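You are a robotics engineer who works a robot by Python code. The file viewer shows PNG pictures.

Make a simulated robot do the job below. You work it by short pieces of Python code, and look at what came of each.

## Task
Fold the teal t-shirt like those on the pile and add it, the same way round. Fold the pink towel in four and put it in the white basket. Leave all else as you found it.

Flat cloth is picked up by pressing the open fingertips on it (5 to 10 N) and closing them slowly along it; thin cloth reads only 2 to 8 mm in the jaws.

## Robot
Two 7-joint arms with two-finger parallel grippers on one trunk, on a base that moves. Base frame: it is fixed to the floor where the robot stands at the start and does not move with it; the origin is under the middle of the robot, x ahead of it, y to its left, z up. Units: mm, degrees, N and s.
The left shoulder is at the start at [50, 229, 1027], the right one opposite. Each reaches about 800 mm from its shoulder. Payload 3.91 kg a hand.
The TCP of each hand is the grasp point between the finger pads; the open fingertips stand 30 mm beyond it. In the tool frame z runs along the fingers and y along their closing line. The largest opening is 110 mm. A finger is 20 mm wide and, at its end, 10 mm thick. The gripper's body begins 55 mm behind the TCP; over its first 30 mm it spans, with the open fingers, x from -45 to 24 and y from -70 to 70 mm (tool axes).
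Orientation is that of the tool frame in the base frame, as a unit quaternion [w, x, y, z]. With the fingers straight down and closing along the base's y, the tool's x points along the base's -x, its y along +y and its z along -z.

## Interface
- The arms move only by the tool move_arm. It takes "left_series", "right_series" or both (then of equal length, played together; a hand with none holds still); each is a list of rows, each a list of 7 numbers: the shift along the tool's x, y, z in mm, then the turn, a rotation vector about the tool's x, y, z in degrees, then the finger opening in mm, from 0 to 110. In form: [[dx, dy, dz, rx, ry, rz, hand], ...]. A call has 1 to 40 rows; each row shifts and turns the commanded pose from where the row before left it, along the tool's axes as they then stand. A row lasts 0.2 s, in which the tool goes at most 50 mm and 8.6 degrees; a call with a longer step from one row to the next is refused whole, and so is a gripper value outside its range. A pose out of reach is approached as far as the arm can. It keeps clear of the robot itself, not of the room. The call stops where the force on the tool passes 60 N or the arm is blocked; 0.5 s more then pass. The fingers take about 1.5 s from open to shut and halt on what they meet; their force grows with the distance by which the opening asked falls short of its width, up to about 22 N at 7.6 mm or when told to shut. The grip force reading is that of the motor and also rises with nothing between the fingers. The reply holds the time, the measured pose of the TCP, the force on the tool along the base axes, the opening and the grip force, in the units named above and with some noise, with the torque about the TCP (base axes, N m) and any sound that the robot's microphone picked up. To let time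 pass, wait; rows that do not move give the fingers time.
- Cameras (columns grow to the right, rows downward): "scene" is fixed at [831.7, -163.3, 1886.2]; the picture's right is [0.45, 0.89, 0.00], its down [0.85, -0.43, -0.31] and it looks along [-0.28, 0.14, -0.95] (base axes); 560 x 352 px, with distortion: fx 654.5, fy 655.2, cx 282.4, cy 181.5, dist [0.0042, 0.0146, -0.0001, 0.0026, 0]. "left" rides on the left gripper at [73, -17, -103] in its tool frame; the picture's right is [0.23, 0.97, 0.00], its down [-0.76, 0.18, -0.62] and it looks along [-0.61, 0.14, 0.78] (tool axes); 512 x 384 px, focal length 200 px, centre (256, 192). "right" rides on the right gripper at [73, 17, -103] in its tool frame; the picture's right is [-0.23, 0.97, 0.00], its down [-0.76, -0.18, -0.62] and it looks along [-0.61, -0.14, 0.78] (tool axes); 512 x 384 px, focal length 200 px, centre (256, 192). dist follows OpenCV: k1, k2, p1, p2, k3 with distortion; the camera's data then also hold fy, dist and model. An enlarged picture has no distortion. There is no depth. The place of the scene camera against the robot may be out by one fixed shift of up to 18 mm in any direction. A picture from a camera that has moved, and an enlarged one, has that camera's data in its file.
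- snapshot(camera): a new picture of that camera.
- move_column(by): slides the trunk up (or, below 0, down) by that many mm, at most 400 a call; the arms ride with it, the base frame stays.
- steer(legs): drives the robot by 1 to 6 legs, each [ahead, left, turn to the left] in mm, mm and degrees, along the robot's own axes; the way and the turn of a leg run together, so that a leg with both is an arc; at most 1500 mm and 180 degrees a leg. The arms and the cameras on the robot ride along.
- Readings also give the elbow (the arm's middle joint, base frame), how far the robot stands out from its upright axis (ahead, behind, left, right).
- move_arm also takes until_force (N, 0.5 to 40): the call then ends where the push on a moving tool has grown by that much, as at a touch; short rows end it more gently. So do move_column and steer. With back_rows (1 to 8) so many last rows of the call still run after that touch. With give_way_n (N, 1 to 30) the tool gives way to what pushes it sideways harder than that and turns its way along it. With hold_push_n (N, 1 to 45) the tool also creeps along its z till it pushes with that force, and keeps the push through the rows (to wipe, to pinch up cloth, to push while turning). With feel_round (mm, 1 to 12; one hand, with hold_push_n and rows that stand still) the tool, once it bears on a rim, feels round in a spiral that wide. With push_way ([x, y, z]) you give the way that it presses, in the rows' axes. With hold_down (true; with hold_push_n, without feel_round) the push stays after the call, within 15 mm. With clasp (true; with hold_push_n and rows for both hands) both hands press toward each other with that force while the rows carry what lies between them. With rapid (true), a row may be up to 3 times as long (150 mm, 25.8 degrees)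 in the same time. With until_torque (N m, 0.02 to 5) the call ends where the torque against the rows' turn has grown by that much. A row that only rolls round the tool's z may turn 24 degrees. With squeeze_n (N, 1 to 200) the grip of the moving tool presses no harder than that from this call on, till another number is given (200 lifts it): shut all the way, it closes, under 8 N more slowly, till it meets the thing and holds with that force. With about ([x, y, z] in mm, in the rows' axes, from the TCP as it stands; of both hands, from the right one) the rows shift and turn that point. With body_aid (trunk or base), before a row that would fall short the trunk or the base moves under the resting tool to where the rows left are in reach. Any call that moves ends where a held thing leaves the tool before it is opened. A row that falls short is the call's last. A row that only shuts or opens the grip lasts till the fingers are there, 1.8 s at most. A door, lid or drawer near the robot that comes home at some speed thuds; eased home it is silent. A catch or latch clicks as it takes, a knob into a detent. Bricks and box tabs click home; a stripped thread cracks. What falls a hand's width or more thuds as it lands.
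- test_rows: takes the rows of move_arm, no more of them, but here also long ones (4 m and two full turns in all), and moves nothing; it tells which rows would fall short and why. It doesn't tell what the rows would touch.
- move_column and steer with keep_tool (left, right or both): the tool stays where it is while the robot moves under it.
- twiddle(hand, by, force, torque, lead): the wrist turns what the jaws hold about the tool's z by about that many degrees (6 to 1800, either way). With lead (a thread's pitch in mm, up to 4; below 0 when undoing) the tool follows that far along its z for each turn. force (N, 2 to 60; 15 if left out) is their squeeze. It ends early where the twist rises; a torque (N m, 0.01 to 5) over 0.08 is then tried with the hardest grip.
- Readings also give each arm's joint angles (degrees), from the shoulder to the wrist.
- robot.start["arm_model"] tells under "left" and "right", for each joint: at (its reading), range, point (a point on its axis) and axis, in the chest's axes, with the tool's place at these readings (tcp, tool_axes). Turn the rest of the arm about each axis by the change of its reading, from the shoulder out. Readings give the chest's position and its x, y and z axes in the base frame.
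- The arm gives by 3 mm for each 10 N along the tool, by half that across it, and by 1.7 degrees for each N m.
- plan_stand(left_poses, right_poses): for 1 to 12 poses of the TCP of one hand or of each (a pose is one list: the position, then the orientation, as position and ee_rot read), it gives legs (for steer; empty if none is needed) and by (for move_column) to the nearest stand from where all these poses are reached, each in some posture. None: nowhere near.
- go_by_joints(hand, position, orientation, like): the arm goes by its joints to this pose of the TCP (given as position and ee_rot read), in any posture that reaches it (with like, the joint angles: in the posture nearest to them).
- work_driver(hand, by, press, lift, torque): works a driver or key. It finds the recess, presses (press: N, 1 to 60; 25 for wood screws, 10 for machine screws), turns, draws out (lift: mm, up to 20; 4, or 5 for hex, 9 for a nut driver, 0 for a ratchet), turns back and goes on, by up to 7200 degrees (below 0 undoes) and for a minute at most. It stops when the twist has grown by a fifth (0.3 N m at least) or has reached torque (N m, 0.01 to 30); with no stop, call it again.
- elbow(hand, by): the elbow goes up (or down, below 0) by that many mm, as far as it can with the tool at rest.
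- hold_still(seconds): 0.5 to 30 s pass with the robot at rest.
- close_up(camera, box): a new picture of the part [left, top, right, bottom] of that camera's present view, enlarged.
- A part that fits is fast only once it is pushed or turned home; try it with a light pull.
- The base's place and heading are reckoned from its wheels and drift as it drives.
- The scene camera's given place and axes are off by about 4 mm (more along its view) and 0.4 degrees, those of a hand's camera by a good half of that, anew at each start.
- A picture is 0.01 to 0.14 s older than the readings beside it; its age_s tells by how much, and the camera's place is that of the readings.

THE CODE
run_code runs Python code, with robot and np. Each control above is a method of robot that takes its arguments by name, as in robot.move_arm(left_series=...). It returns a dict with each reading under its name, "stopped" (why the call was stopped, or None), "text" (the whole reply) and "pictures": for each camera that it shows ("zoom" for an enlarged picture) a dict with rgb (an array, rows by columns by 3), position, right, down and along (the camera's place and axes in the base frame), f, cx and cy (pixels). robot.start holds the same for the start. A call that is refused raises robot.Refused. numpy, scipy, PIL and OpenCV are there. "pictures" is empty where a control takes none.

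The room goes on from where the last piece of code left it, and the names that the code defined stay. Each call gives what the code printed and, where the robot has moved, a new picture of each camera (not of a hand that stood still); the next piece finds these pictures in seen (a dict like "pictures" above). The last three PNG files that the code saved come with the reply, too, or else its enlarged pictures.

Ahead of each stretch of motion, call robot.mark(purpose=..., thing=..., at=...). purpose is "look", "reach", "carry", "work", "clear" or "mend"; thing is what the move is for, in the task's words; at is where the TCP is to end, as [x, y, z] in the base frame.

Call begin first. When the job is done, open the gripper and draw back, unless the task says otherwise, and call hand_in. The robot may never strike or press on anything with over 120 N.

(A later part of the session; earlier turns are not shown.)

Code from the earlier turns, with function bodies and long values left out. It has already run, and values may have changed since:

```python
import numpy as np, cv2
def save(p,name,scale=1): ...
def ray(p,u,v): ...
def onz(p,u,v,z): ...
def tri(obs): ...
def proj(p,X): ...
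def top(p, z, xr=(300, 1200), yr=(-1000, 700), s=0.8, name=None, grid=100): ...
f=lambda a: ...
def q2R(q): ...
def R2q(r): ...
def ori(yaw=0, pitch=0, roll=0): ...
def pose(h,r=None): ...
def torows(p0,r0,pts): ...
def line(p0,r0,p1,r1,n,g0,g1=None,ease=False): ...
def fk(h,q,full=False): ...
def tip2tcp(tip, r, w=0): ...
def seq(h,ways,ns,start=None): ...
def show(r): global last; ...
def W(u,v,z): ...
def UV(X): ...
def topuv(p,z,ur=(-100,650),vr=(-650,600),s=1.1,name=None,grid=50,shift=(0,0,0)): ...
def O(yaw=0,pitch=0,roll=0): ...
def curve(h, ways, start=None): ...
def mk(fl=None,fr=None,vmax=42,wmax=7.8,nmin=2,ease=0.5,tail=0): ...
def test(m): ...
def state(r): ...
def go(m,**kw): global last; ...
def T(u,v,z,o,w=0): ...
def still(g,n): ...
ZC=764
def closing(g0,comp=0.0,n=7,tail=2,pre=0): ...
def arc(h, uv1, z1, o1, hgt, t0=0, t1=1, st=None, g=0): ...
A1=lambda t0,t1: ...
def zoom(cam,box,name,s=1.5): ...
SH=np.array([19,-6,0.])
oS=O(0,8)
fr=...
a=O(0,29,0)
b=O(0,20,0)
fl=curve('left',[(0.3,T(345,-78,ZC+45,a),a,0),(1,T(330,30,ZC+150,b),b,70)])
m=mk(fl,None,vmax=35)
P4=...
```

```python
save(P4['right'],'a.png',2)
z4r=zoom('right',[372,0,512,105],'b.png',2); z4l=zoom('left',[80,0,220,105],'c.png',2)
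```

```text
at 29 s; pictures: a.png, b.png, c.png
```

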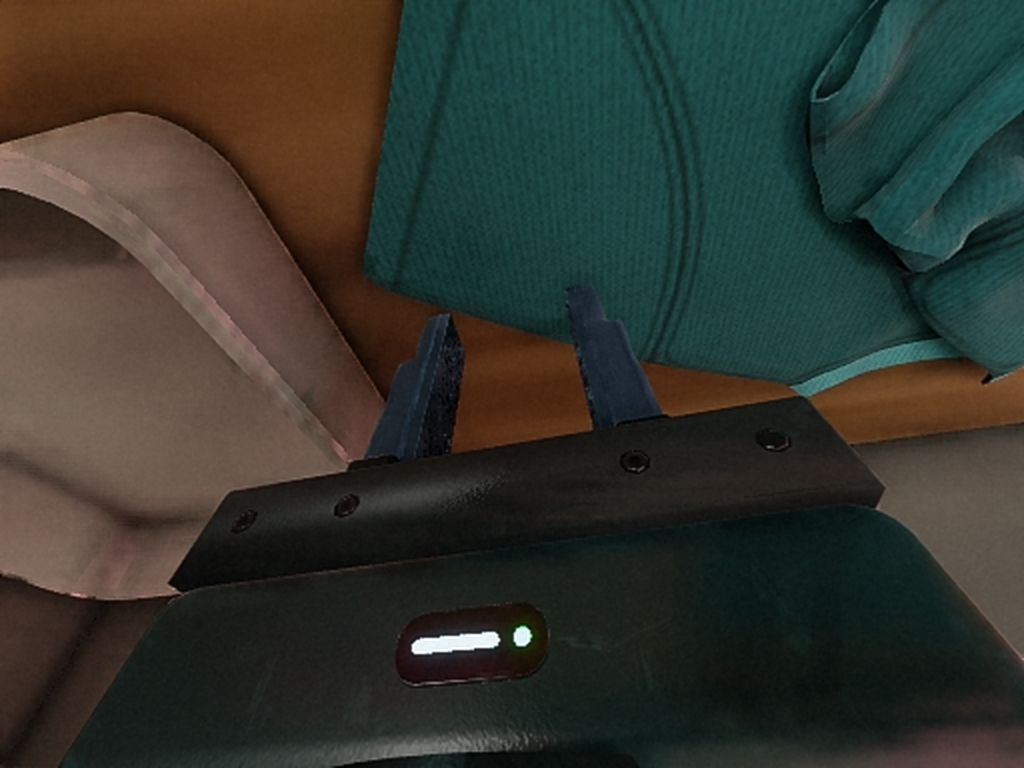

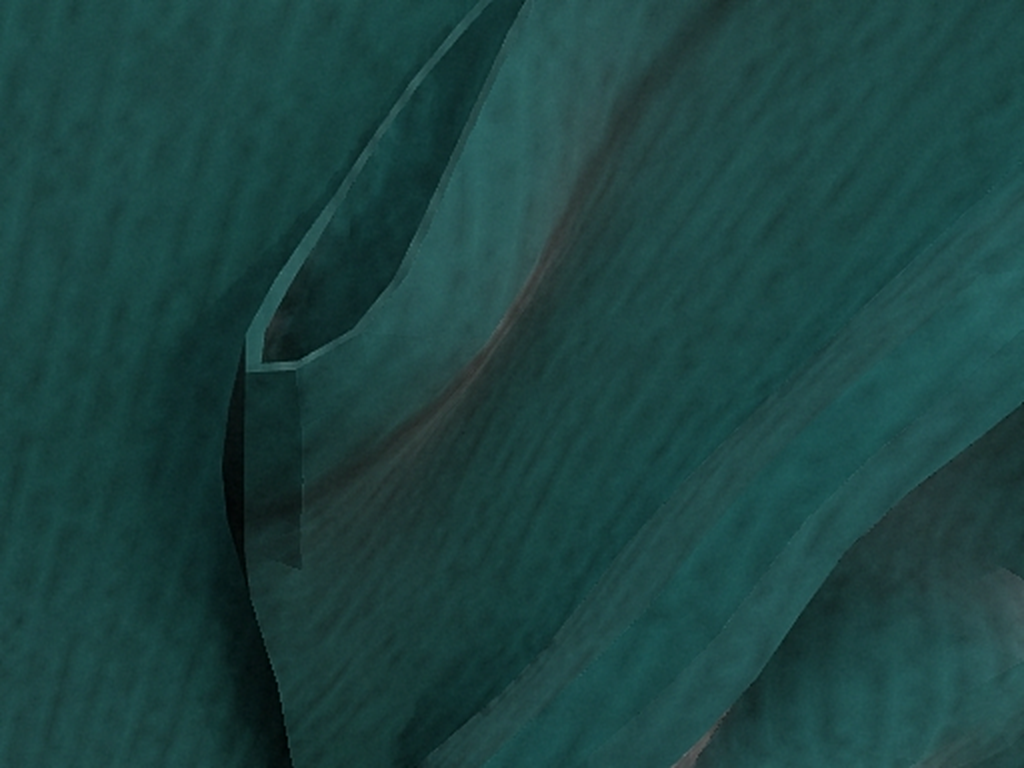

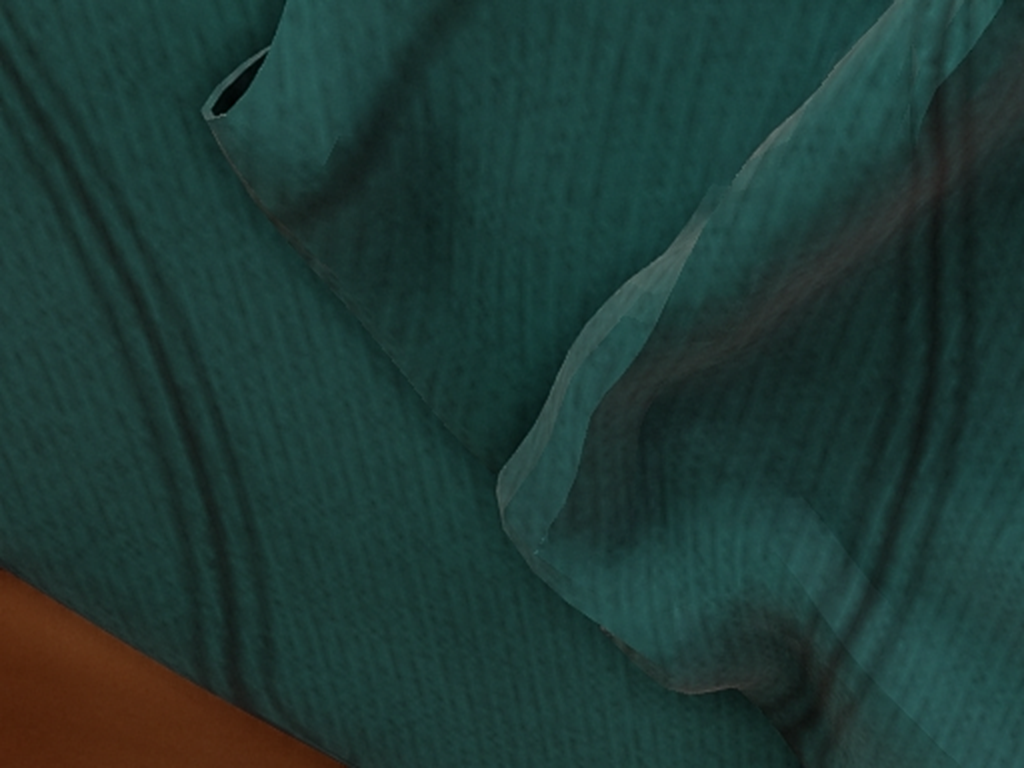

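```python
def TU(obs):
    X,e=tri(obs); return UV(X),e
print('corner',TU([(z4r,248/2,368/2),(z4l,205/2,116/2)]))
print('hem stitch at seam',TU([(z4r,243/2,517/2),(z4l,275/2,220/2)]))
print('ridge end',TU([(P4['right'],857/2,215/2),(z4l,499/2,490/2)]))
print('collar R tip',TU([(P4['right'],803/2,395/2),(P4['left'],100+298/1024*280,498/768*210)]))
print('shoulder R',TU([(P4['right'],655/2,360/2),(z4l,252/2,715/2)]))
for z in (756,760,764):
  print(z,'right sleeve corner',UV(onz(P4['right'],364/2,272/2,z)),'shoulder R',UV(onz(P4['right'],655/2,360/2,z)),UV(onz(z4l,252/2,715/2,z)))
topuv(P4['right'],764,(230,520),(-350,50),2.6,name='a.png');
```

```text
corner (array([ 326.6, -137.9,  769.8]), [1.7, 1.7])
hem stitch at seam (array([ 339. , -133.8,  767.9]), [1.2, 1.2])
ridge end (array([ 370.4, -109.2,  769.1]), [1.8, 1.8])
collar R tip (array([495.5, -86.9, 754.1]), [0.1, 0.1])
shoulder R (array([ 440.3, -178.5,  756.4]), [0.9, 0.9])
756 right sleeve corner [ 352.1 -305.7  756. ] shoulder R [ 439.4 -178.5  756. ] [ 441.9 -179.4  756. ]
760 right sleeve corner [ 350.2 -303.7  760. ] shoulder R [ 435.3 -179.7  760. ] [ 438.4 -176.4  760. ]
764 right sleeve corner [ 348.3 -301.7  764. ] shoulder R [ 431.1 -180.9  764. ] [ 435.  -173.4  764. ]
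at 29 s; pictures: a.png
```

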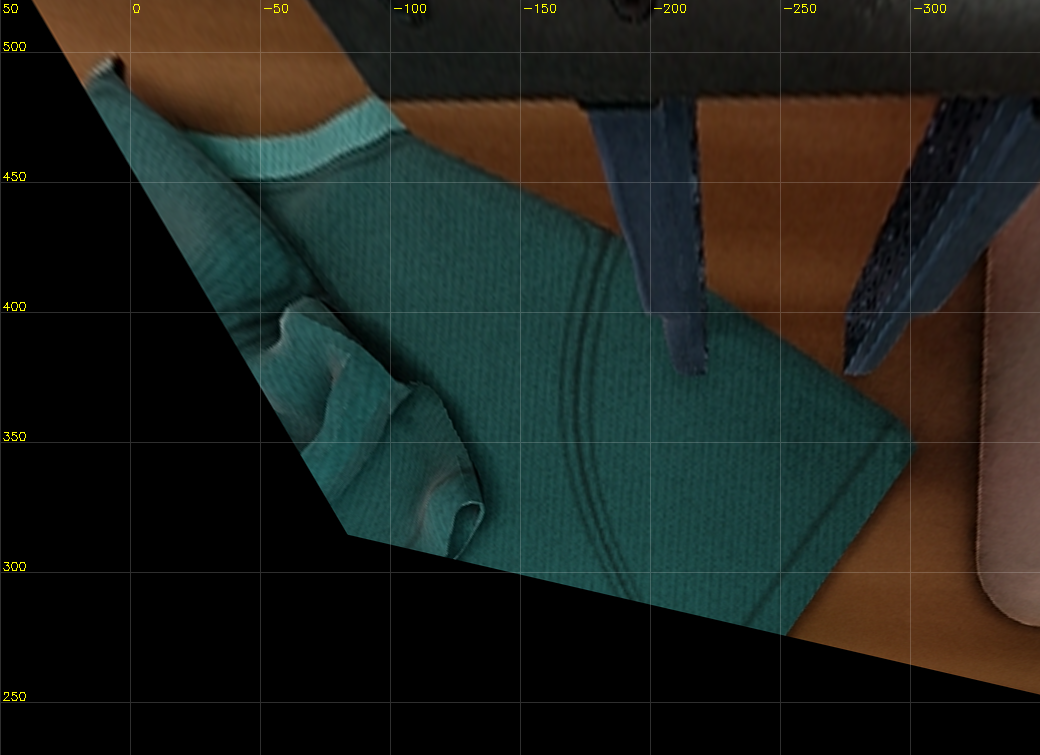

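```python
a=O(0,10); b=O(0,15)
fl=curve('left',[(0.6,T(170,110,ZC+150,b),b,60),(1,T(90,110,ZC+130,b),b,40)])
fr=curve('right',[(0.3,T(355,-225,ZC+55,a),a,42),(0.75,T(331,-132,ZC+50,a),a,42),(1,T(331,-130,ZC+22,a),a,42)])
m=mk(fl,fr,vmax=35)
if test(m):
    robot.mark(purpose='mend',thing='teal t-shirt',at=T(331,-130,ZC+4,a).tolist())
    r=go(m)
    P5={c:robot.snapshot(camera=c)['pictures'][c] for c in ('scene','left','right')}
    z5=zoom('right',[180,70,340,190],'a.png',2); topuv(P5['left'],760,(0,560),(-350,200),1.6,name='b.png')
```

```text
rows 10 every row is in reach
stopped None t 31.6 []
  left tip uvz [ 89.2 109.2 897.5] F [-0.2, -0.3, -0.2] w 40.3 gf 0.0 elbow [  59.7  406.8 1091.1] q [103, 34, -84, 131, 92, -95, 98]
  right tip uvz [ 331.4 -129.2  788.3] F [-0.3, -0.2, 0.4] w 42.8 gf 0.0 elbow [  73.7 -319.8 1083. ] q [103, 25, -116, 75, -80, 67, -133]
at 32 s; pictures: scene, right, left, a.png, b.png
```

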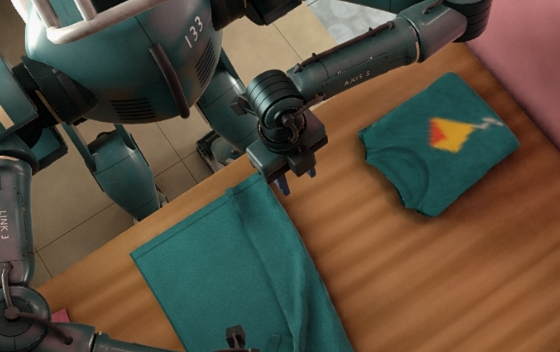

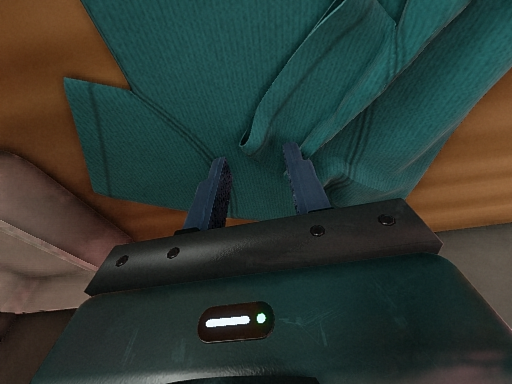

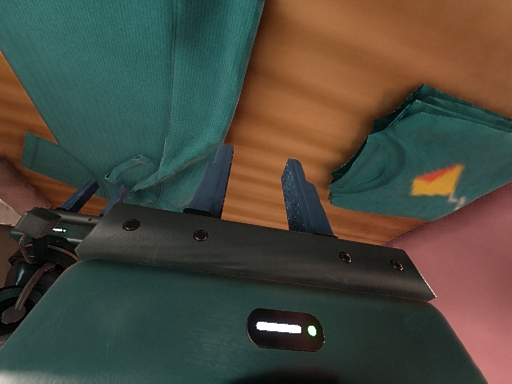

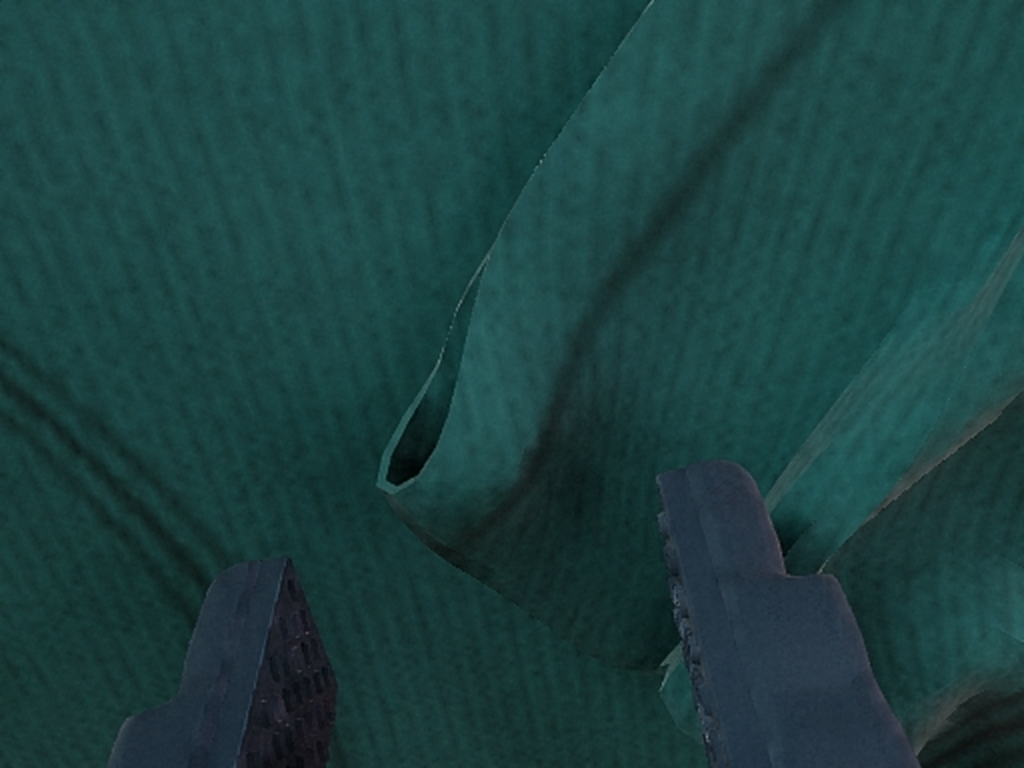

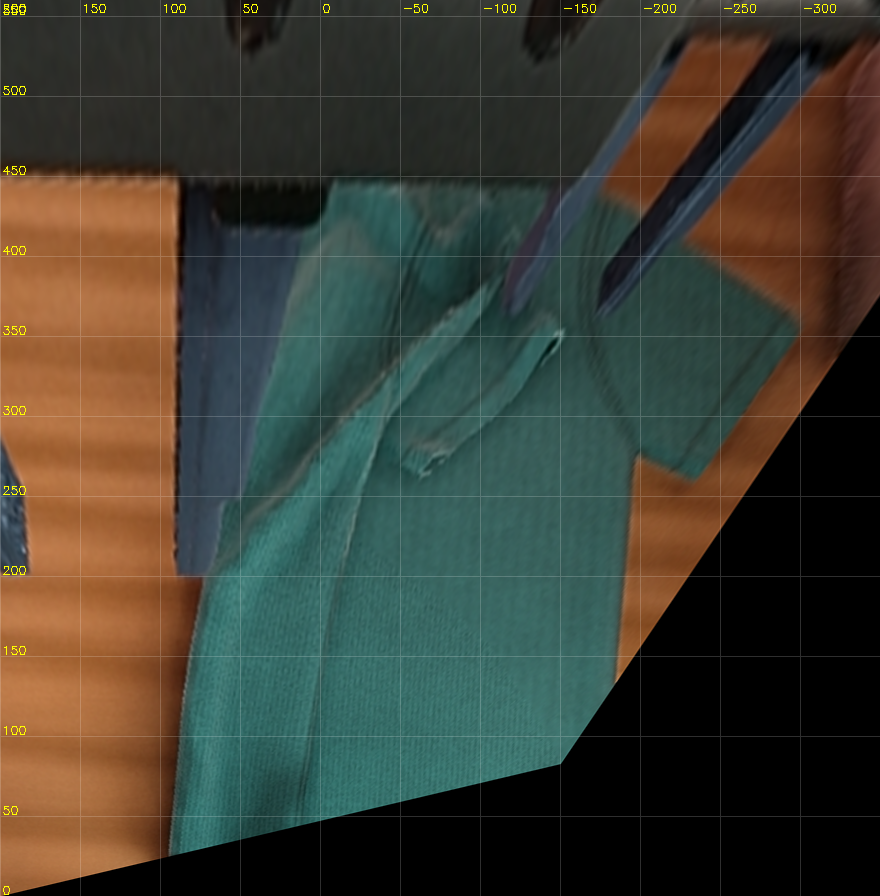

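```python
print(TU([(z4r,248/2,368/2),(z5,381/2,487/2)]))
a=O(0,10)
fr=curve('right',[(1,T(332,-129,ZC+3,a),a,42)])
r=go(mk(None,fr,vmax=10))
r=go({'right_series':closing(42,0,n=7,tail=4)})
zoom('right',[180,70,340,190],'a.png',2);
```

```text
(array([ 323.9, -140.8,  774.4]), [0.7, 0.7])
stopped None t 32.7 []
  left tip uvz [ 89.5 109.5 897.5] F [-0.4, -0.3, -0.2] w 40.3 gf 0.0 elbow [  59.7  406.8 1091.1] q [103, 34, -84, 131, 92, -95, 98]
  right tip uvz [ 331.1 -129.4  769.1] F [-0.2, -0.1, 1.1] w 39.6 gf 0.7 elbow [  75.7 -319.1 1073. ] q [101, 24, -116, 75, -82, 65, -132]
stopped None t 36.5 []
  left tip uvz [ 89.5 109.5 897.6] F [-0.3, -0.2, -0.1] w 40.3 gf 0.0 elbow [  59.7  406.8 1091.1] q [103, 34, -84, 131, 92, -95, 98]
  right tip uvz [ 331.7 -129.2  769.3] F [0.0, -0.2, 0.7] w 2.5 gf 22.4 elbow [  77.2 -317.1 1072.7] q [101, 24, -116, 74, -81, 66, -132]
at 37 s; pictures: scene, right, a.png
```

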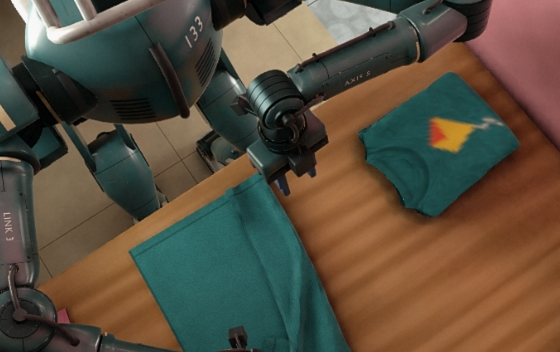

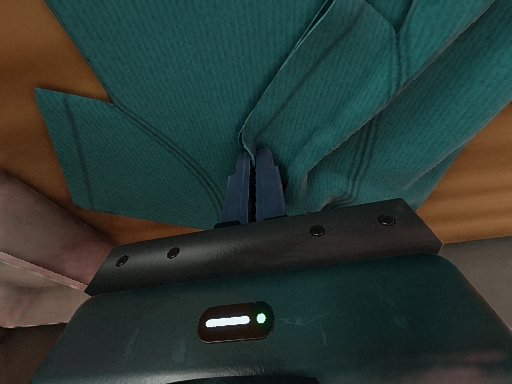

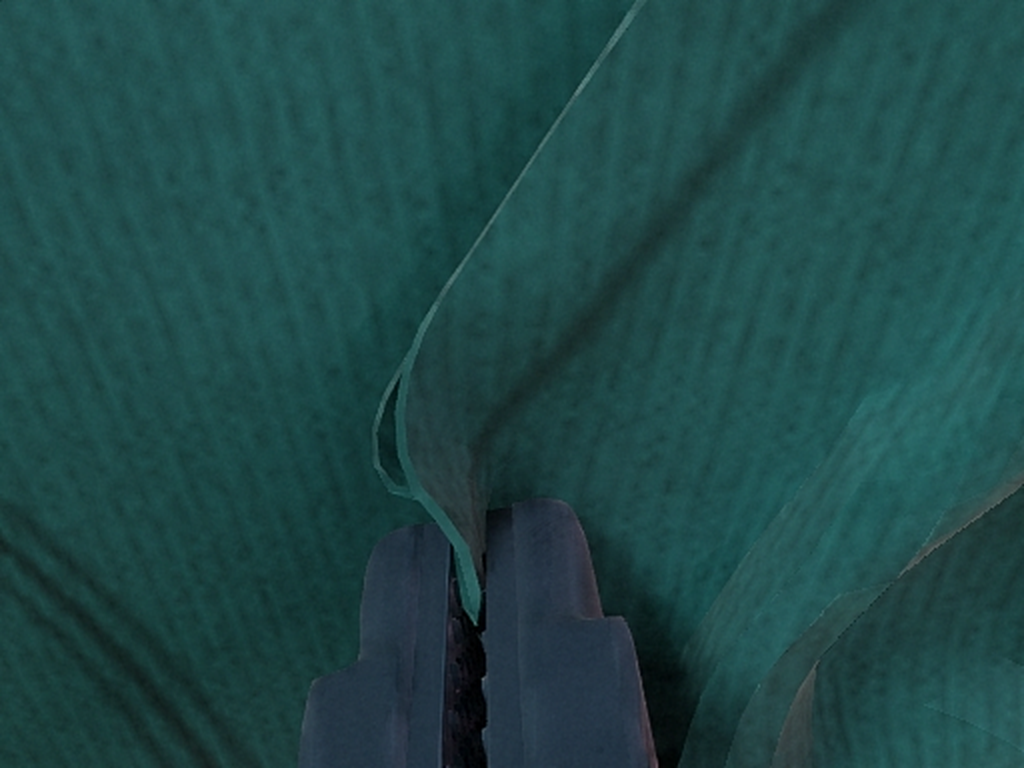

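```python
fr=curve('right',[(0.3,T(345,-95,ZC+75,O(0,16)),O(0,16),0),(0.65,T(370,-10,ZC+140,O(0,26)),O(0,26),0),(1,T(390,84,ZC+163,O(0,33)),O(0,33),0)])
m=mk(None,fr,vmax=28)
if test(m):
    robot.mark(purpose='mend',thing='teal t-shirt',at=T(390,84,ZC+163,O(0,33)).tolist())
    r=go(m)
    P6={c:robot.snapshot(camera=c)['pictures'][c] for c in ('scene','left','right')}
    topuv(P6['left'],758,(0,560),(-350,250),1.6,name='a.png');topuv(P6['scene'],762,(-60,480),(-250,250),1.6,name='b.png',shift=SH);topuv(P6['right'],757,(250,560),(-350,250),1.6,name='c.png')
```

```text
rows 15 every row is in reach
stopped None t 40.0 []
  left tip uvz [ 89.6 109.3 897.6] F [-0.3, 0.5, -0.1] w 40.3 gf 0.2 elbow [  59.7  406.8 1091.1] q [103, 34, -84, 131, 92, -95, 98]
  right tip uvz [388.2  83.9 932.5] F [-0.2, -0.9, 0.7] w 2.5 gf 22.2 elbow [  79.2 -149.9 1130. ] q [111, -7, -110, 53, -88, 67, -119]
at 40 s; pictures: scene, right, a.png, b.png, c.png
```

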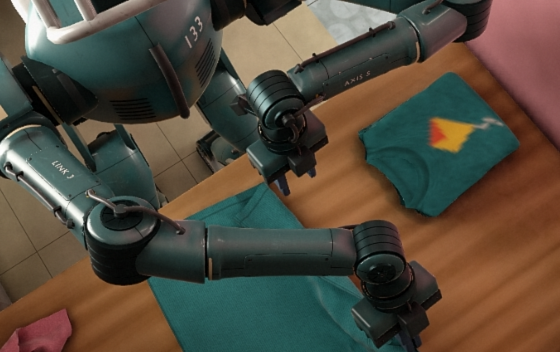

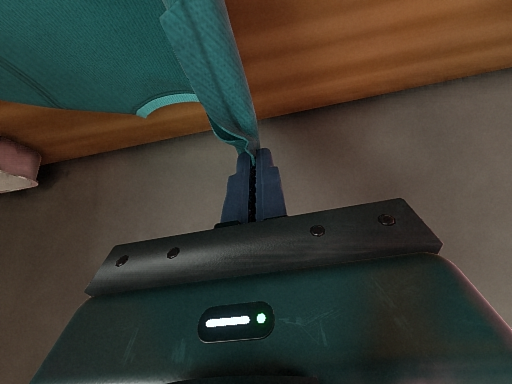

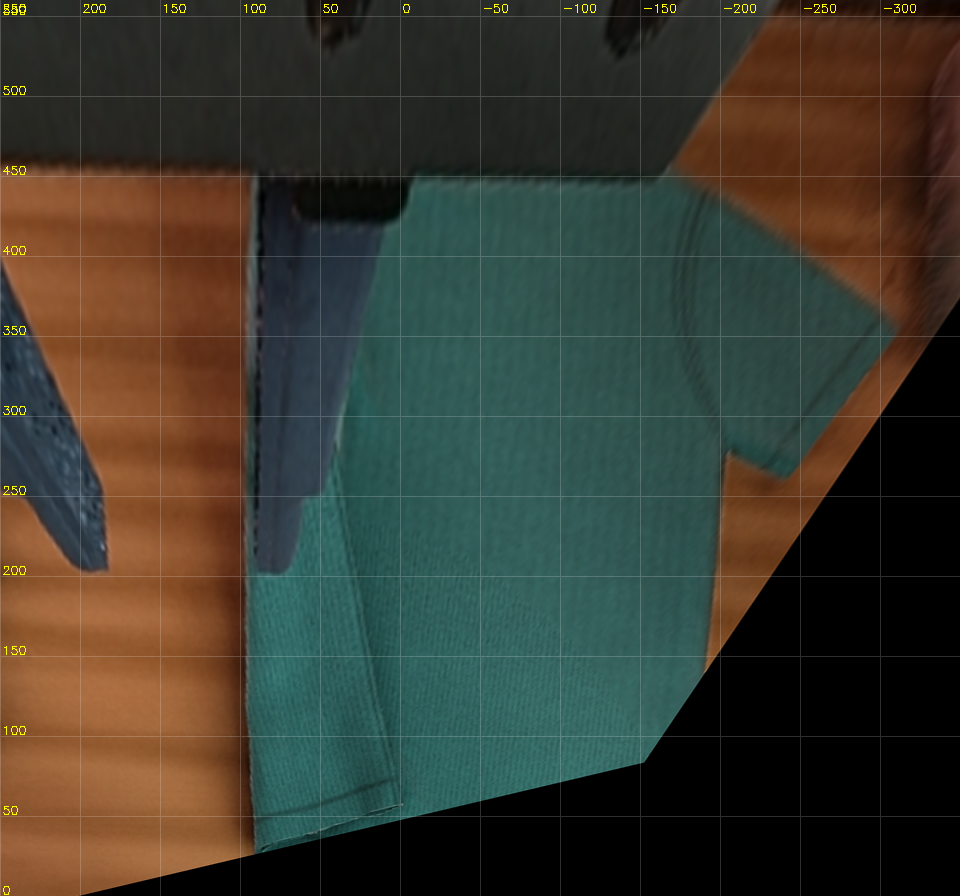

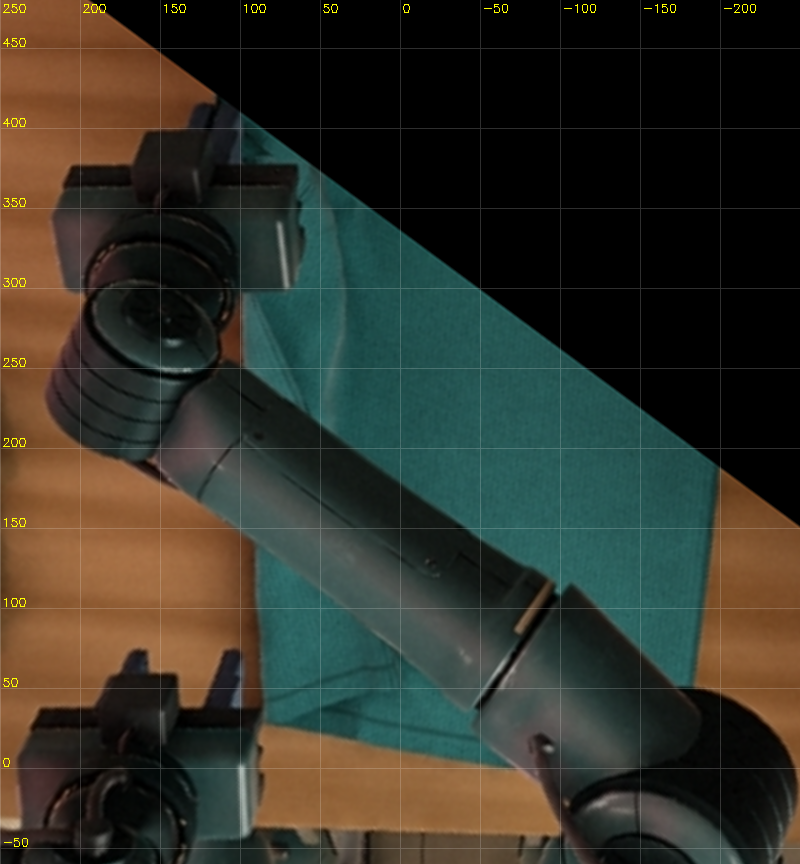

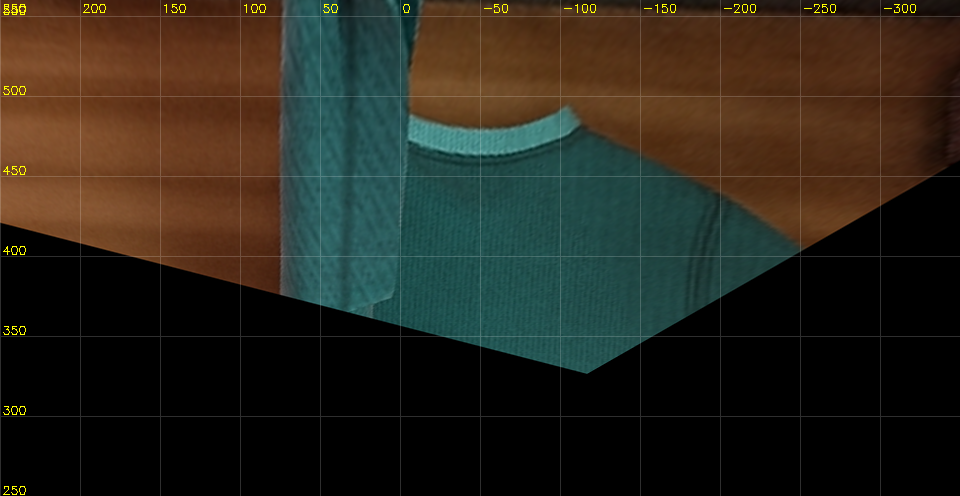

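```python
save(P6['left'],'a.png',2)
z6=zoom('left',[130,0,300,128],'b.png',2); z6s=zoom('scene',[170,150,330,250],'c.png',2)
```

```text
at 41 s; pictures: a.png, b.png, c.png
```

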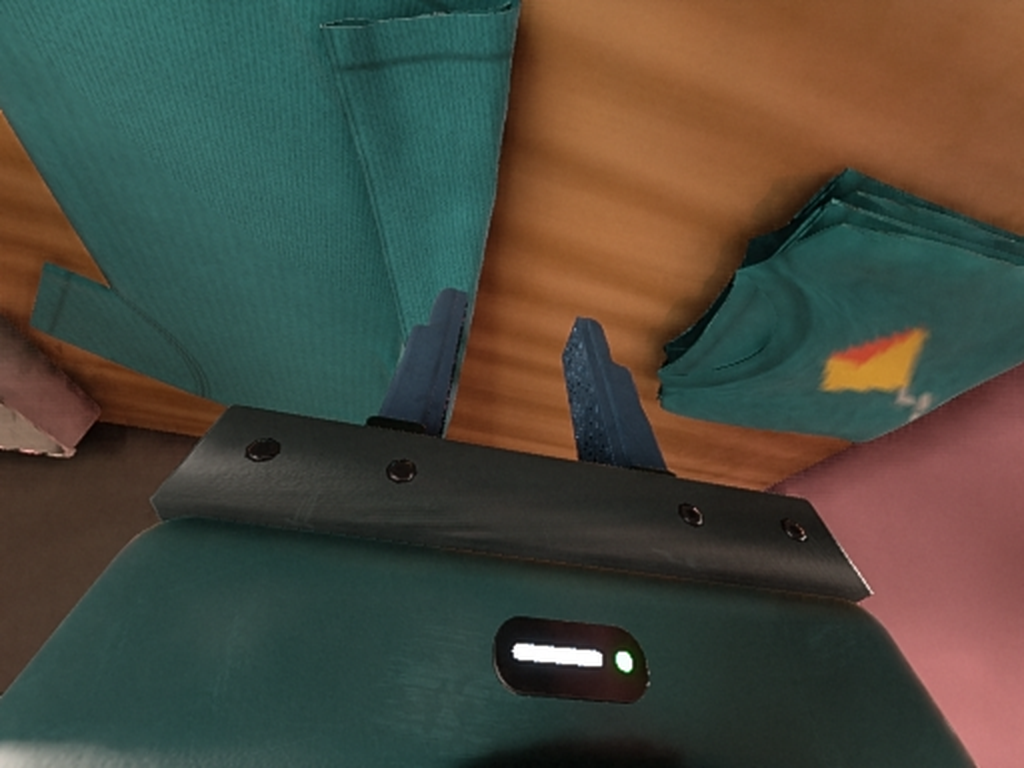

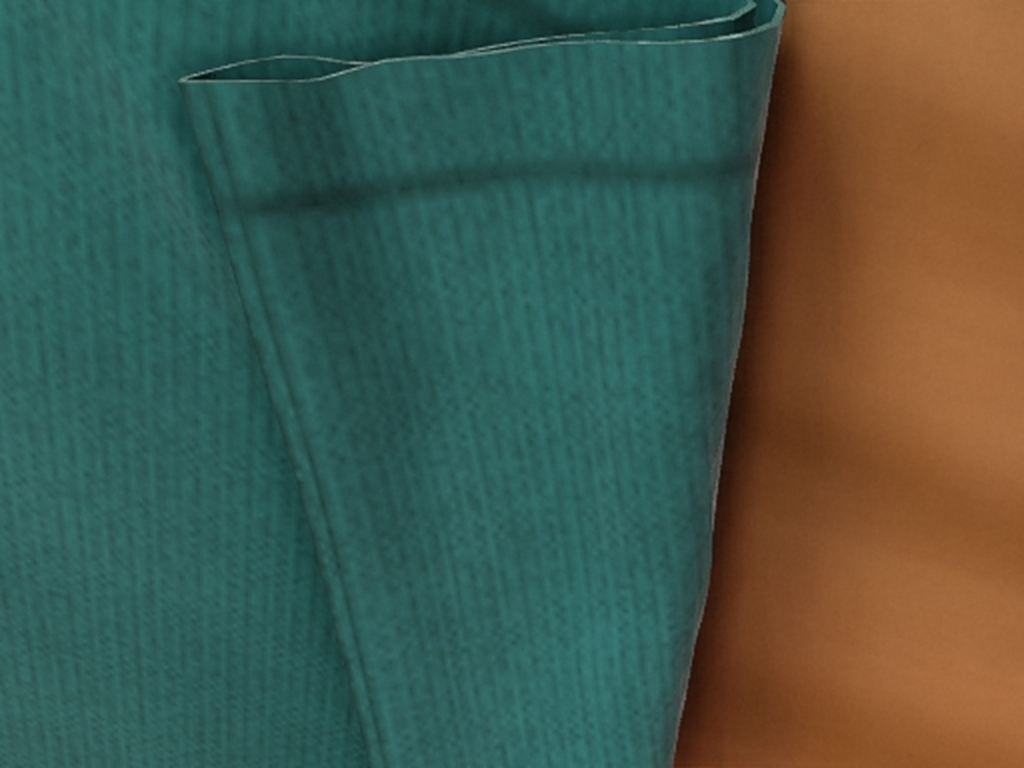

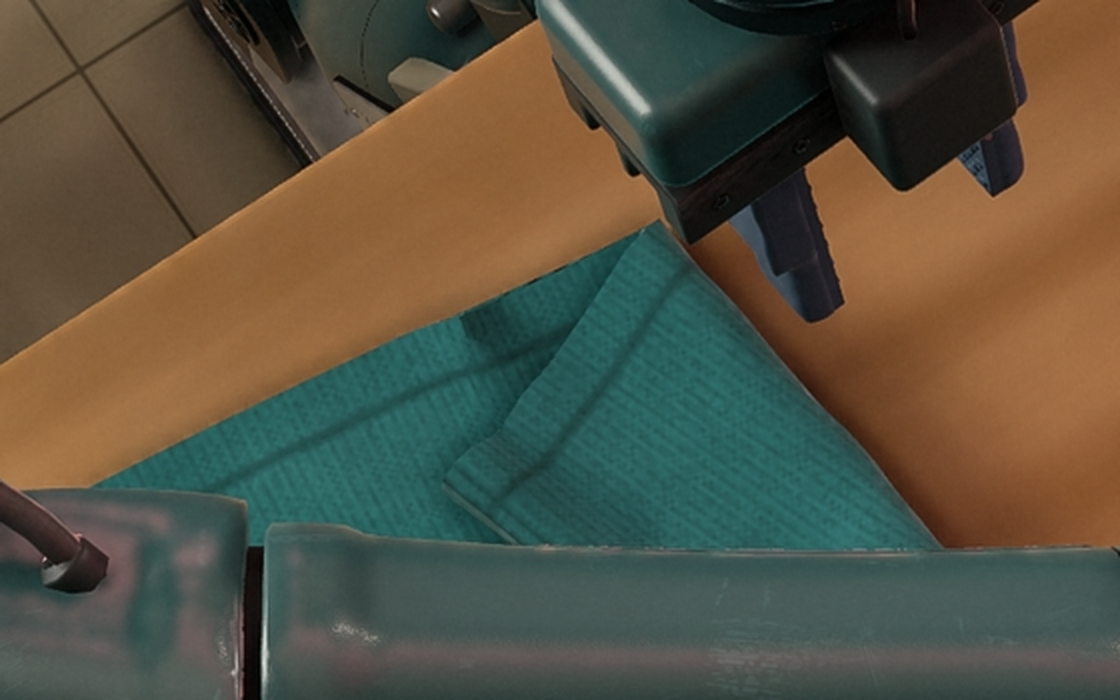

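```python
ways=[]
for t,ang,rad,u,o in ((0.25,100,160,384,O(-2,30,6)),(0.5,125,160,381,O(-4,25,14)),(0.75,152,161,379,O(-5,19,23)),(1,176,163,378,O(-5,15,30))):
    a=np.radians(ang); ways.append((t,T(u,57+rad*np.cos(a),ZC+rad*np.sin(a),o,2),o,0))
m=mk(None,curve('right',ways),vmax=26)
if test(m):
    robot.mark(purpose='mend',thing='teal t-shirt',at=ways[-1][1].tolist())
    r=go(m)
    P7={c:robot.snapshot(camera=c)['pictures'][c] for c in ('scene','left','right')}
    topuv(P7['left'],760,(0,560),(-350,250),1.6,name='a.png');topuv(P7['scene'],762,(-60,480),(-250,250),1.6,name='b.png',shift=SH);save(P7['right'],'c.png',2)
```

```text
rows 16 every row is in reach
stopped None t 44.5 []
  left tip uvz [ 89.6 109.6 897.6] F [-0.6, 0.2, -0.1] w 40.3 gf 0.0 elbow [  59.6  406.8 1090. ] q [103, 34, -84, 131, 92, -95, 98]
  right tip uvz [ 378.1 -104.9  782.5] F [0.2, -0.1, 0.7] w 2.5 gf 22.3 elbow [  59.  -360.8 1024.1] q [90, 33, -102, 70, -70, 48, -143]
at 44 s; pictures: scene, right, a.png, b.png, c.png
```

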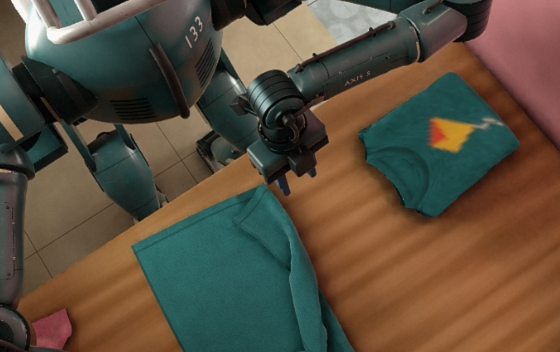

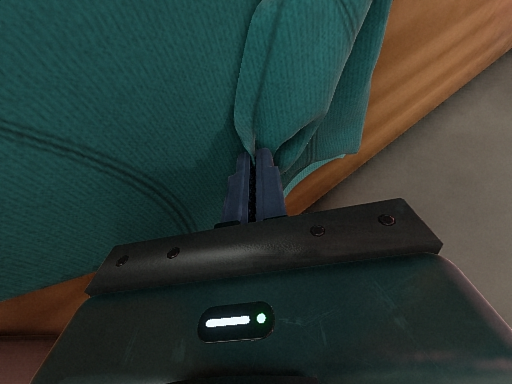

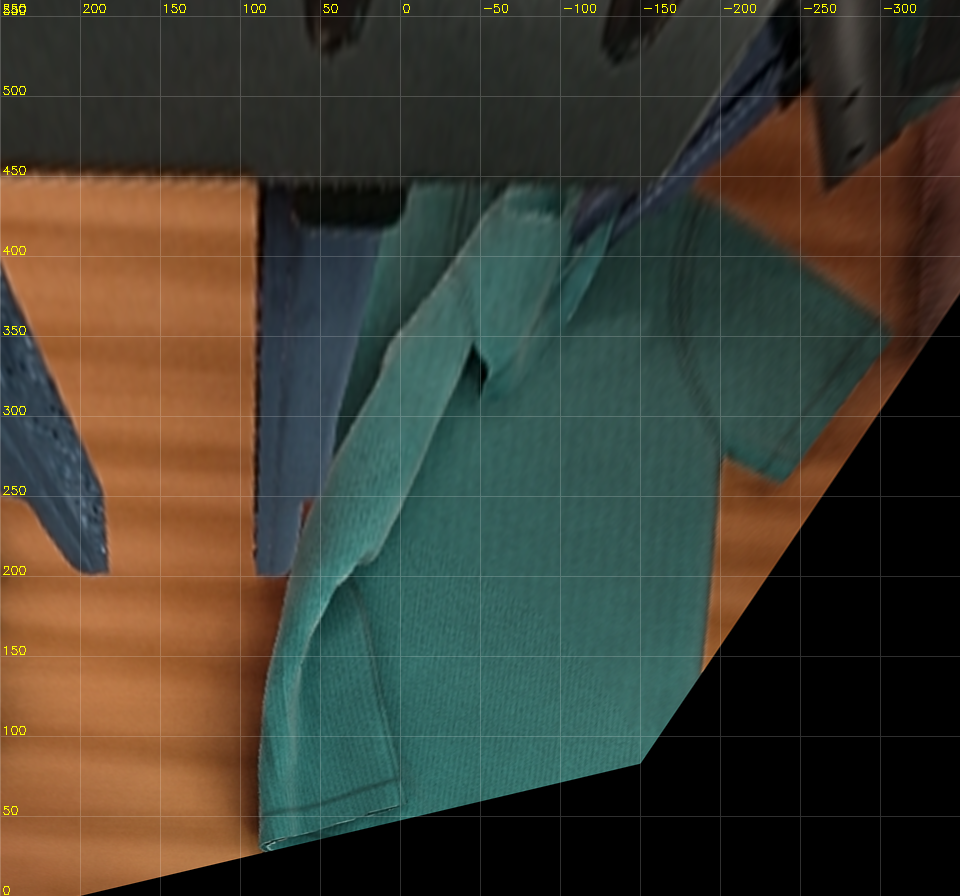

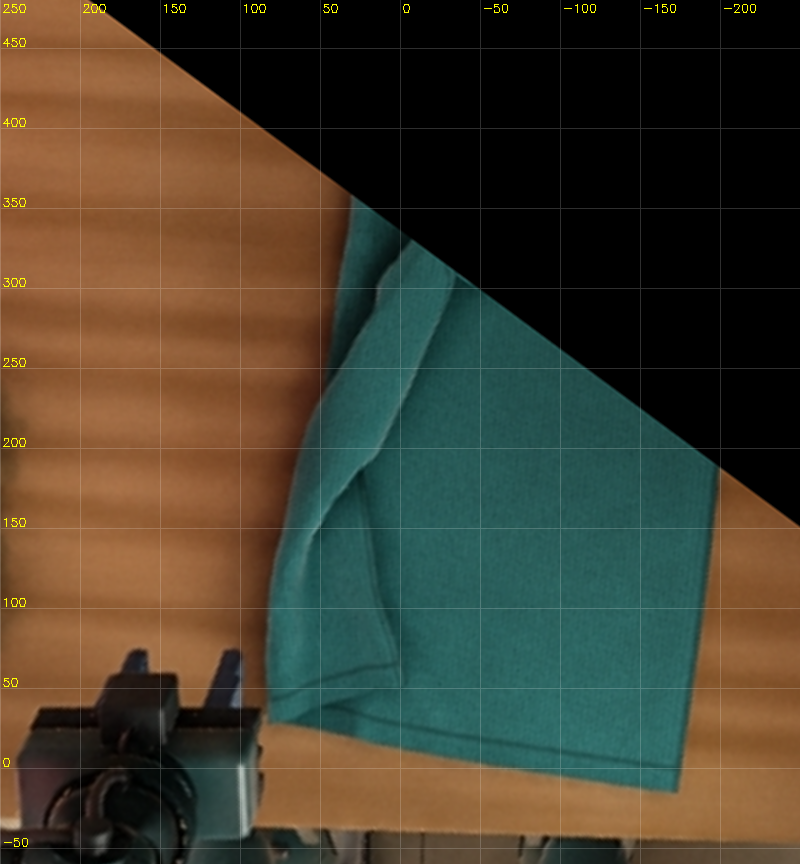

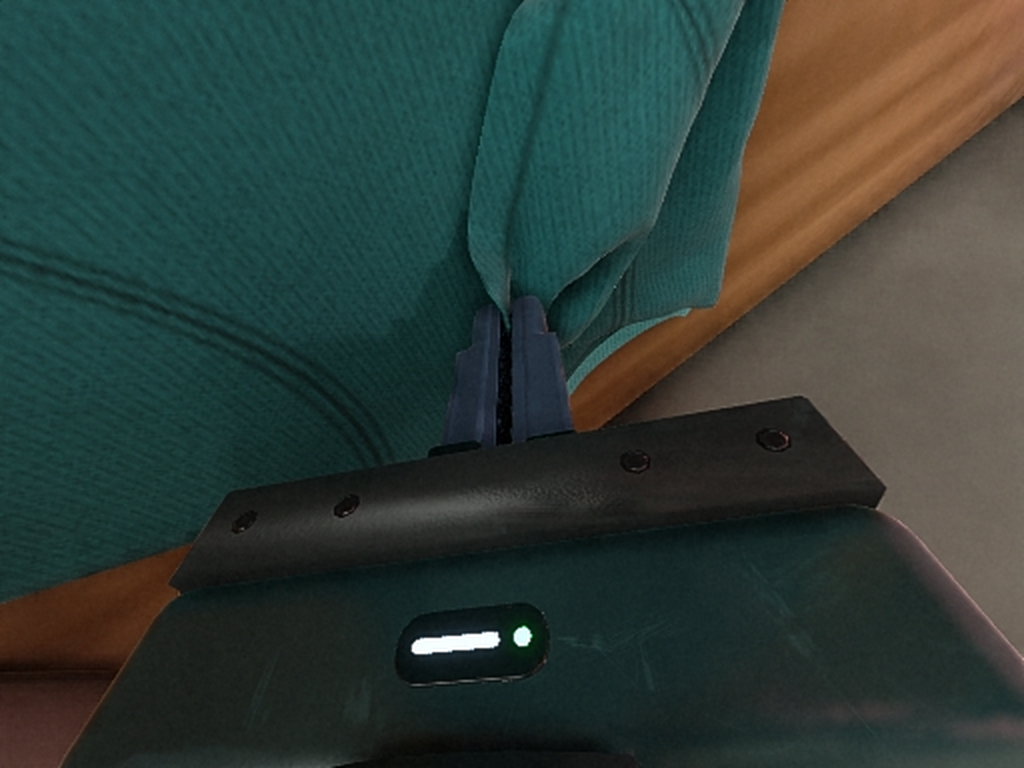

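```python
b=O(8,0)
fl=curve('left',[(0.6,T(70,35,ZC+70,O(6,4)),O(6,4),34),(1,T(66,15,ZC+24,b),b,32)])
m=mk(fl,None,vmax=35)
if test(m):
    robot.mark(purpose='mend',thing='teal t-shirt',at=T(66,15,ZC+3,b).tolist())
    r=go(m)
    z8=zoom('left',[180,70,340,190],'a.png',2)
```

```text
rows 6 every row is in reach
stopped None t 46.2 []
  left tip uvz [ 65.4  14.6 787.7] F [-0.4, 0.1, 0.4] w 33.1 gf 0.0 elbow [ 102.   313.1 1026. ] q [90, 15, -94, 115, 89, -87, 109]
  right tip uvz [ 377.9 -104.9  782.6] F [0.2, -0.1, 0.7] w 2.5 gf 22.5 elbow [  59.3 -359.8 1024.9] q [90, 33, -102, 70, -70, 48, -143]
at 46 s; pictures: scene, left, a.png
```

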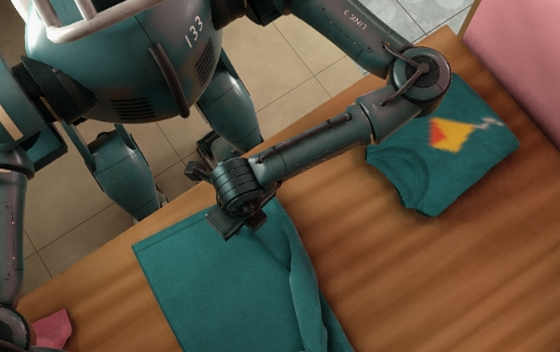

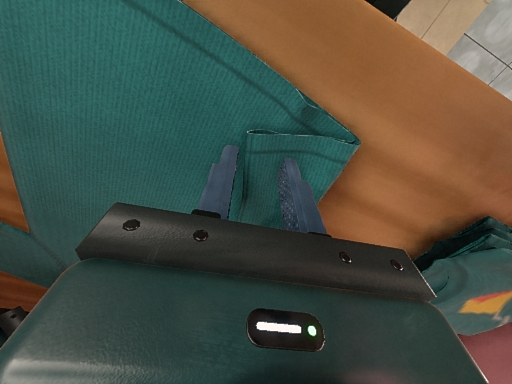

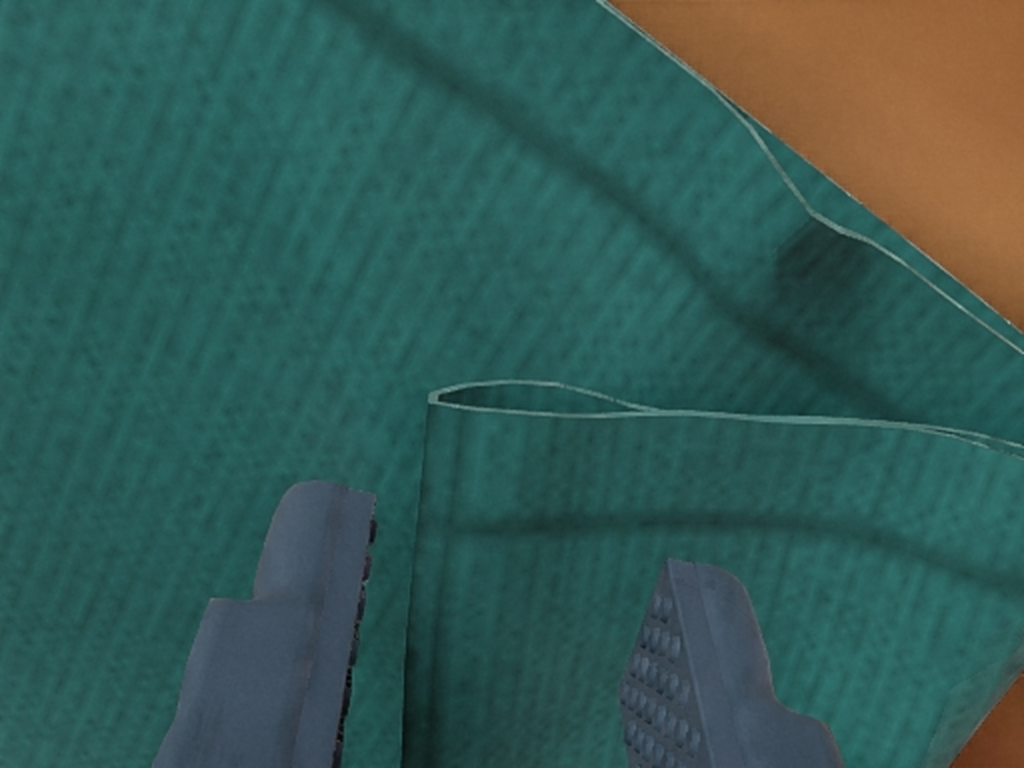

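```python
c,e=TU([(z6,180/2,80/2),(z8,430/2,398/2)]); print(c,e, UV(onz(z8,215,199,764)))
c=UV(onz(z8,215,199,764))
b=O(8,0)
fl=curve('left',[(1,T(c[0]+11,c[1]+12,ZC+3.5,b),b,32)])
r=go(mk(fl,None,vmax=10))
zoom('left',[200,100,320,190],'a.png',1.5)
r=go({'left_series':closing(32,10,n=6,tail=3)})
zoom('left',[200,100,320,190],'b.png',1.5);
```

```text
[ 54.8   2.8 769.2] [0.1, 0.1] [ 56.7   3.3 764. ]
stopped None t 47.7 []
  left tip uvz [ 67.8  15.3 768. ] F [-0.3, 0.0, -0.3] w 32.0 gf 0.0 elbow [ 101.1  314.2 1015.2] q [88, 16, -96, 115, 86, -85, 108]
  right tip uvz [ 377.9 -105.1  782.5] F [0.3, 0.0, 0.6] w 2.5 gf 21.9 elbow [  59.5 -359.8 1024.1] q [90, 33, -102, 70, -70, 48, -143]
stopped None t 49.7 []
  left tip uvz [ 66.8  25.4 768.2] F [-0.5, 0.1, 0.5] w 2.5 gf 21.6 elbow [  98.9  324.7 1015.1] q [88, 18, -96, 116, 85, -85, 108]
  right tip uvz [ 377.9 -105.   782.5] F [0.1, 0.0, 0.6] w 2.5 gf 22.3 elbow [  59.5 -359.8 1024.1] q [90, 33, -102, 70, -70, 48, -143]
at 50 s; pictures: scene, left, a.png, b.png
```

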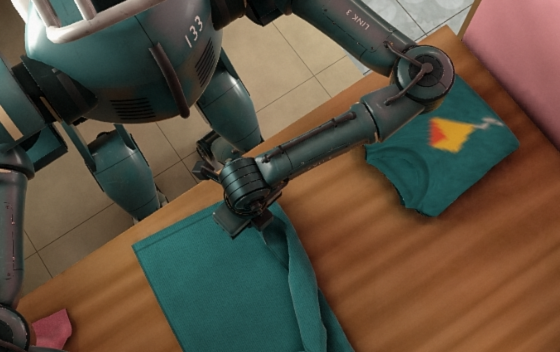

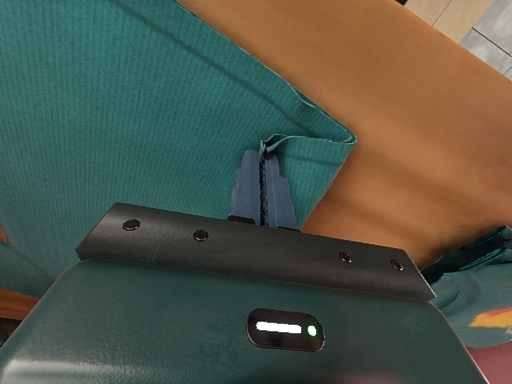

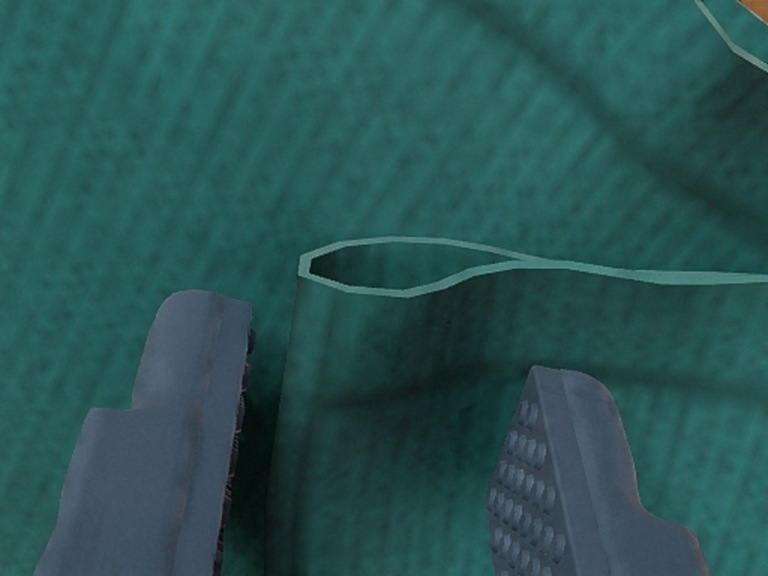

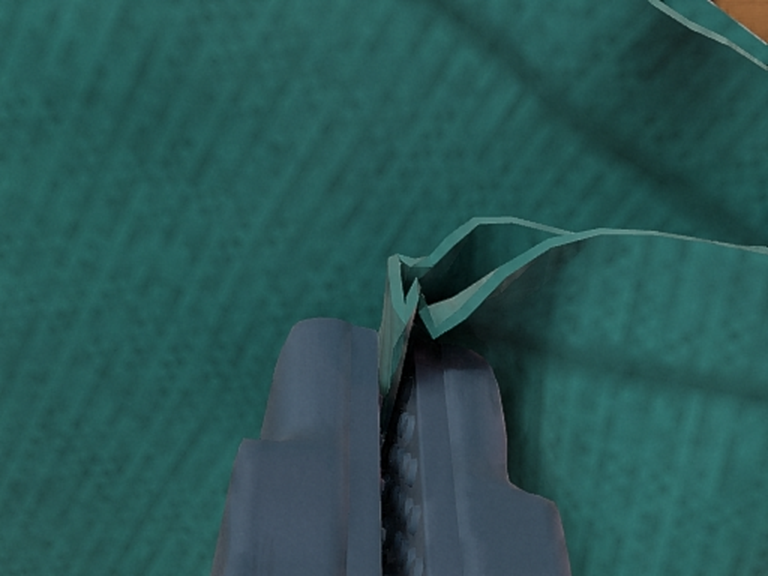

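```python
def circ(vf,rad,ang): a=np.radians(ang); return vf+rad*np.cos(a), ZC+rad*np.sin(a)
wl=[];wr=[]
for t,aL,uL,rL,aR,uR,rR,oR_ in ((0.3,150,24,64,152,380,160,O(-5,19,22)),(0.65,115,12,62,118,386,160,O(-5,27,10)),(1,86,9,61,86,392,161,O(-5,33,0))):
    v,z=circ(98,rL,aL); o=O(8-14*min(1,t*1.5),0); wl.append((t,T(uL,v,z,o),o,0))
    v,z=circ(56,rR,aR); wr.append((t,T(uR,v,z,oR_),oR_,0))
m=mk(curve('left',wl),curve('right',wr),vmax=26)
if test(m):
    robot.mark(purpose='mend',thing='teal t-shirt',at=wr[-1][1].tolist())
    r=go(m)
    P8={c:robot.snapshot(camera=c)['pictures'][c] for c in ('scene','left','right')}
    topuv(P8['scene'],762,(-60,480),(-250,250),1.6,name='b.png',shift=SH);topuv(P8['right'],757,(250,560),(-350,250),1.6,name='c.png');topuv(P8['left'],757,(-60,200),(-250,200),2,name='a.png')
```

```text
rows 15 every row is in reach
stopped None t 53.2 []
  left tip uvz [  8.3 101.6 824.3] F [1.8, 0.2, -0.3] w 2.5 gf 22.0 elbow [  73.6  394.  1047.9] q [94, 31, -90, 137, 94, -89, 101]
  right tip uvz [392.3  67.  929.8] F [-1.8, -1.1, -0.2] w 2.5 gf 22.5 elbow [  79.2 -150.  1131. ] q [111, -7, -112, 52, -87, 69, -116]
at 53 s; pictures: scene, right, left, b.png, c.png, a.png
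```

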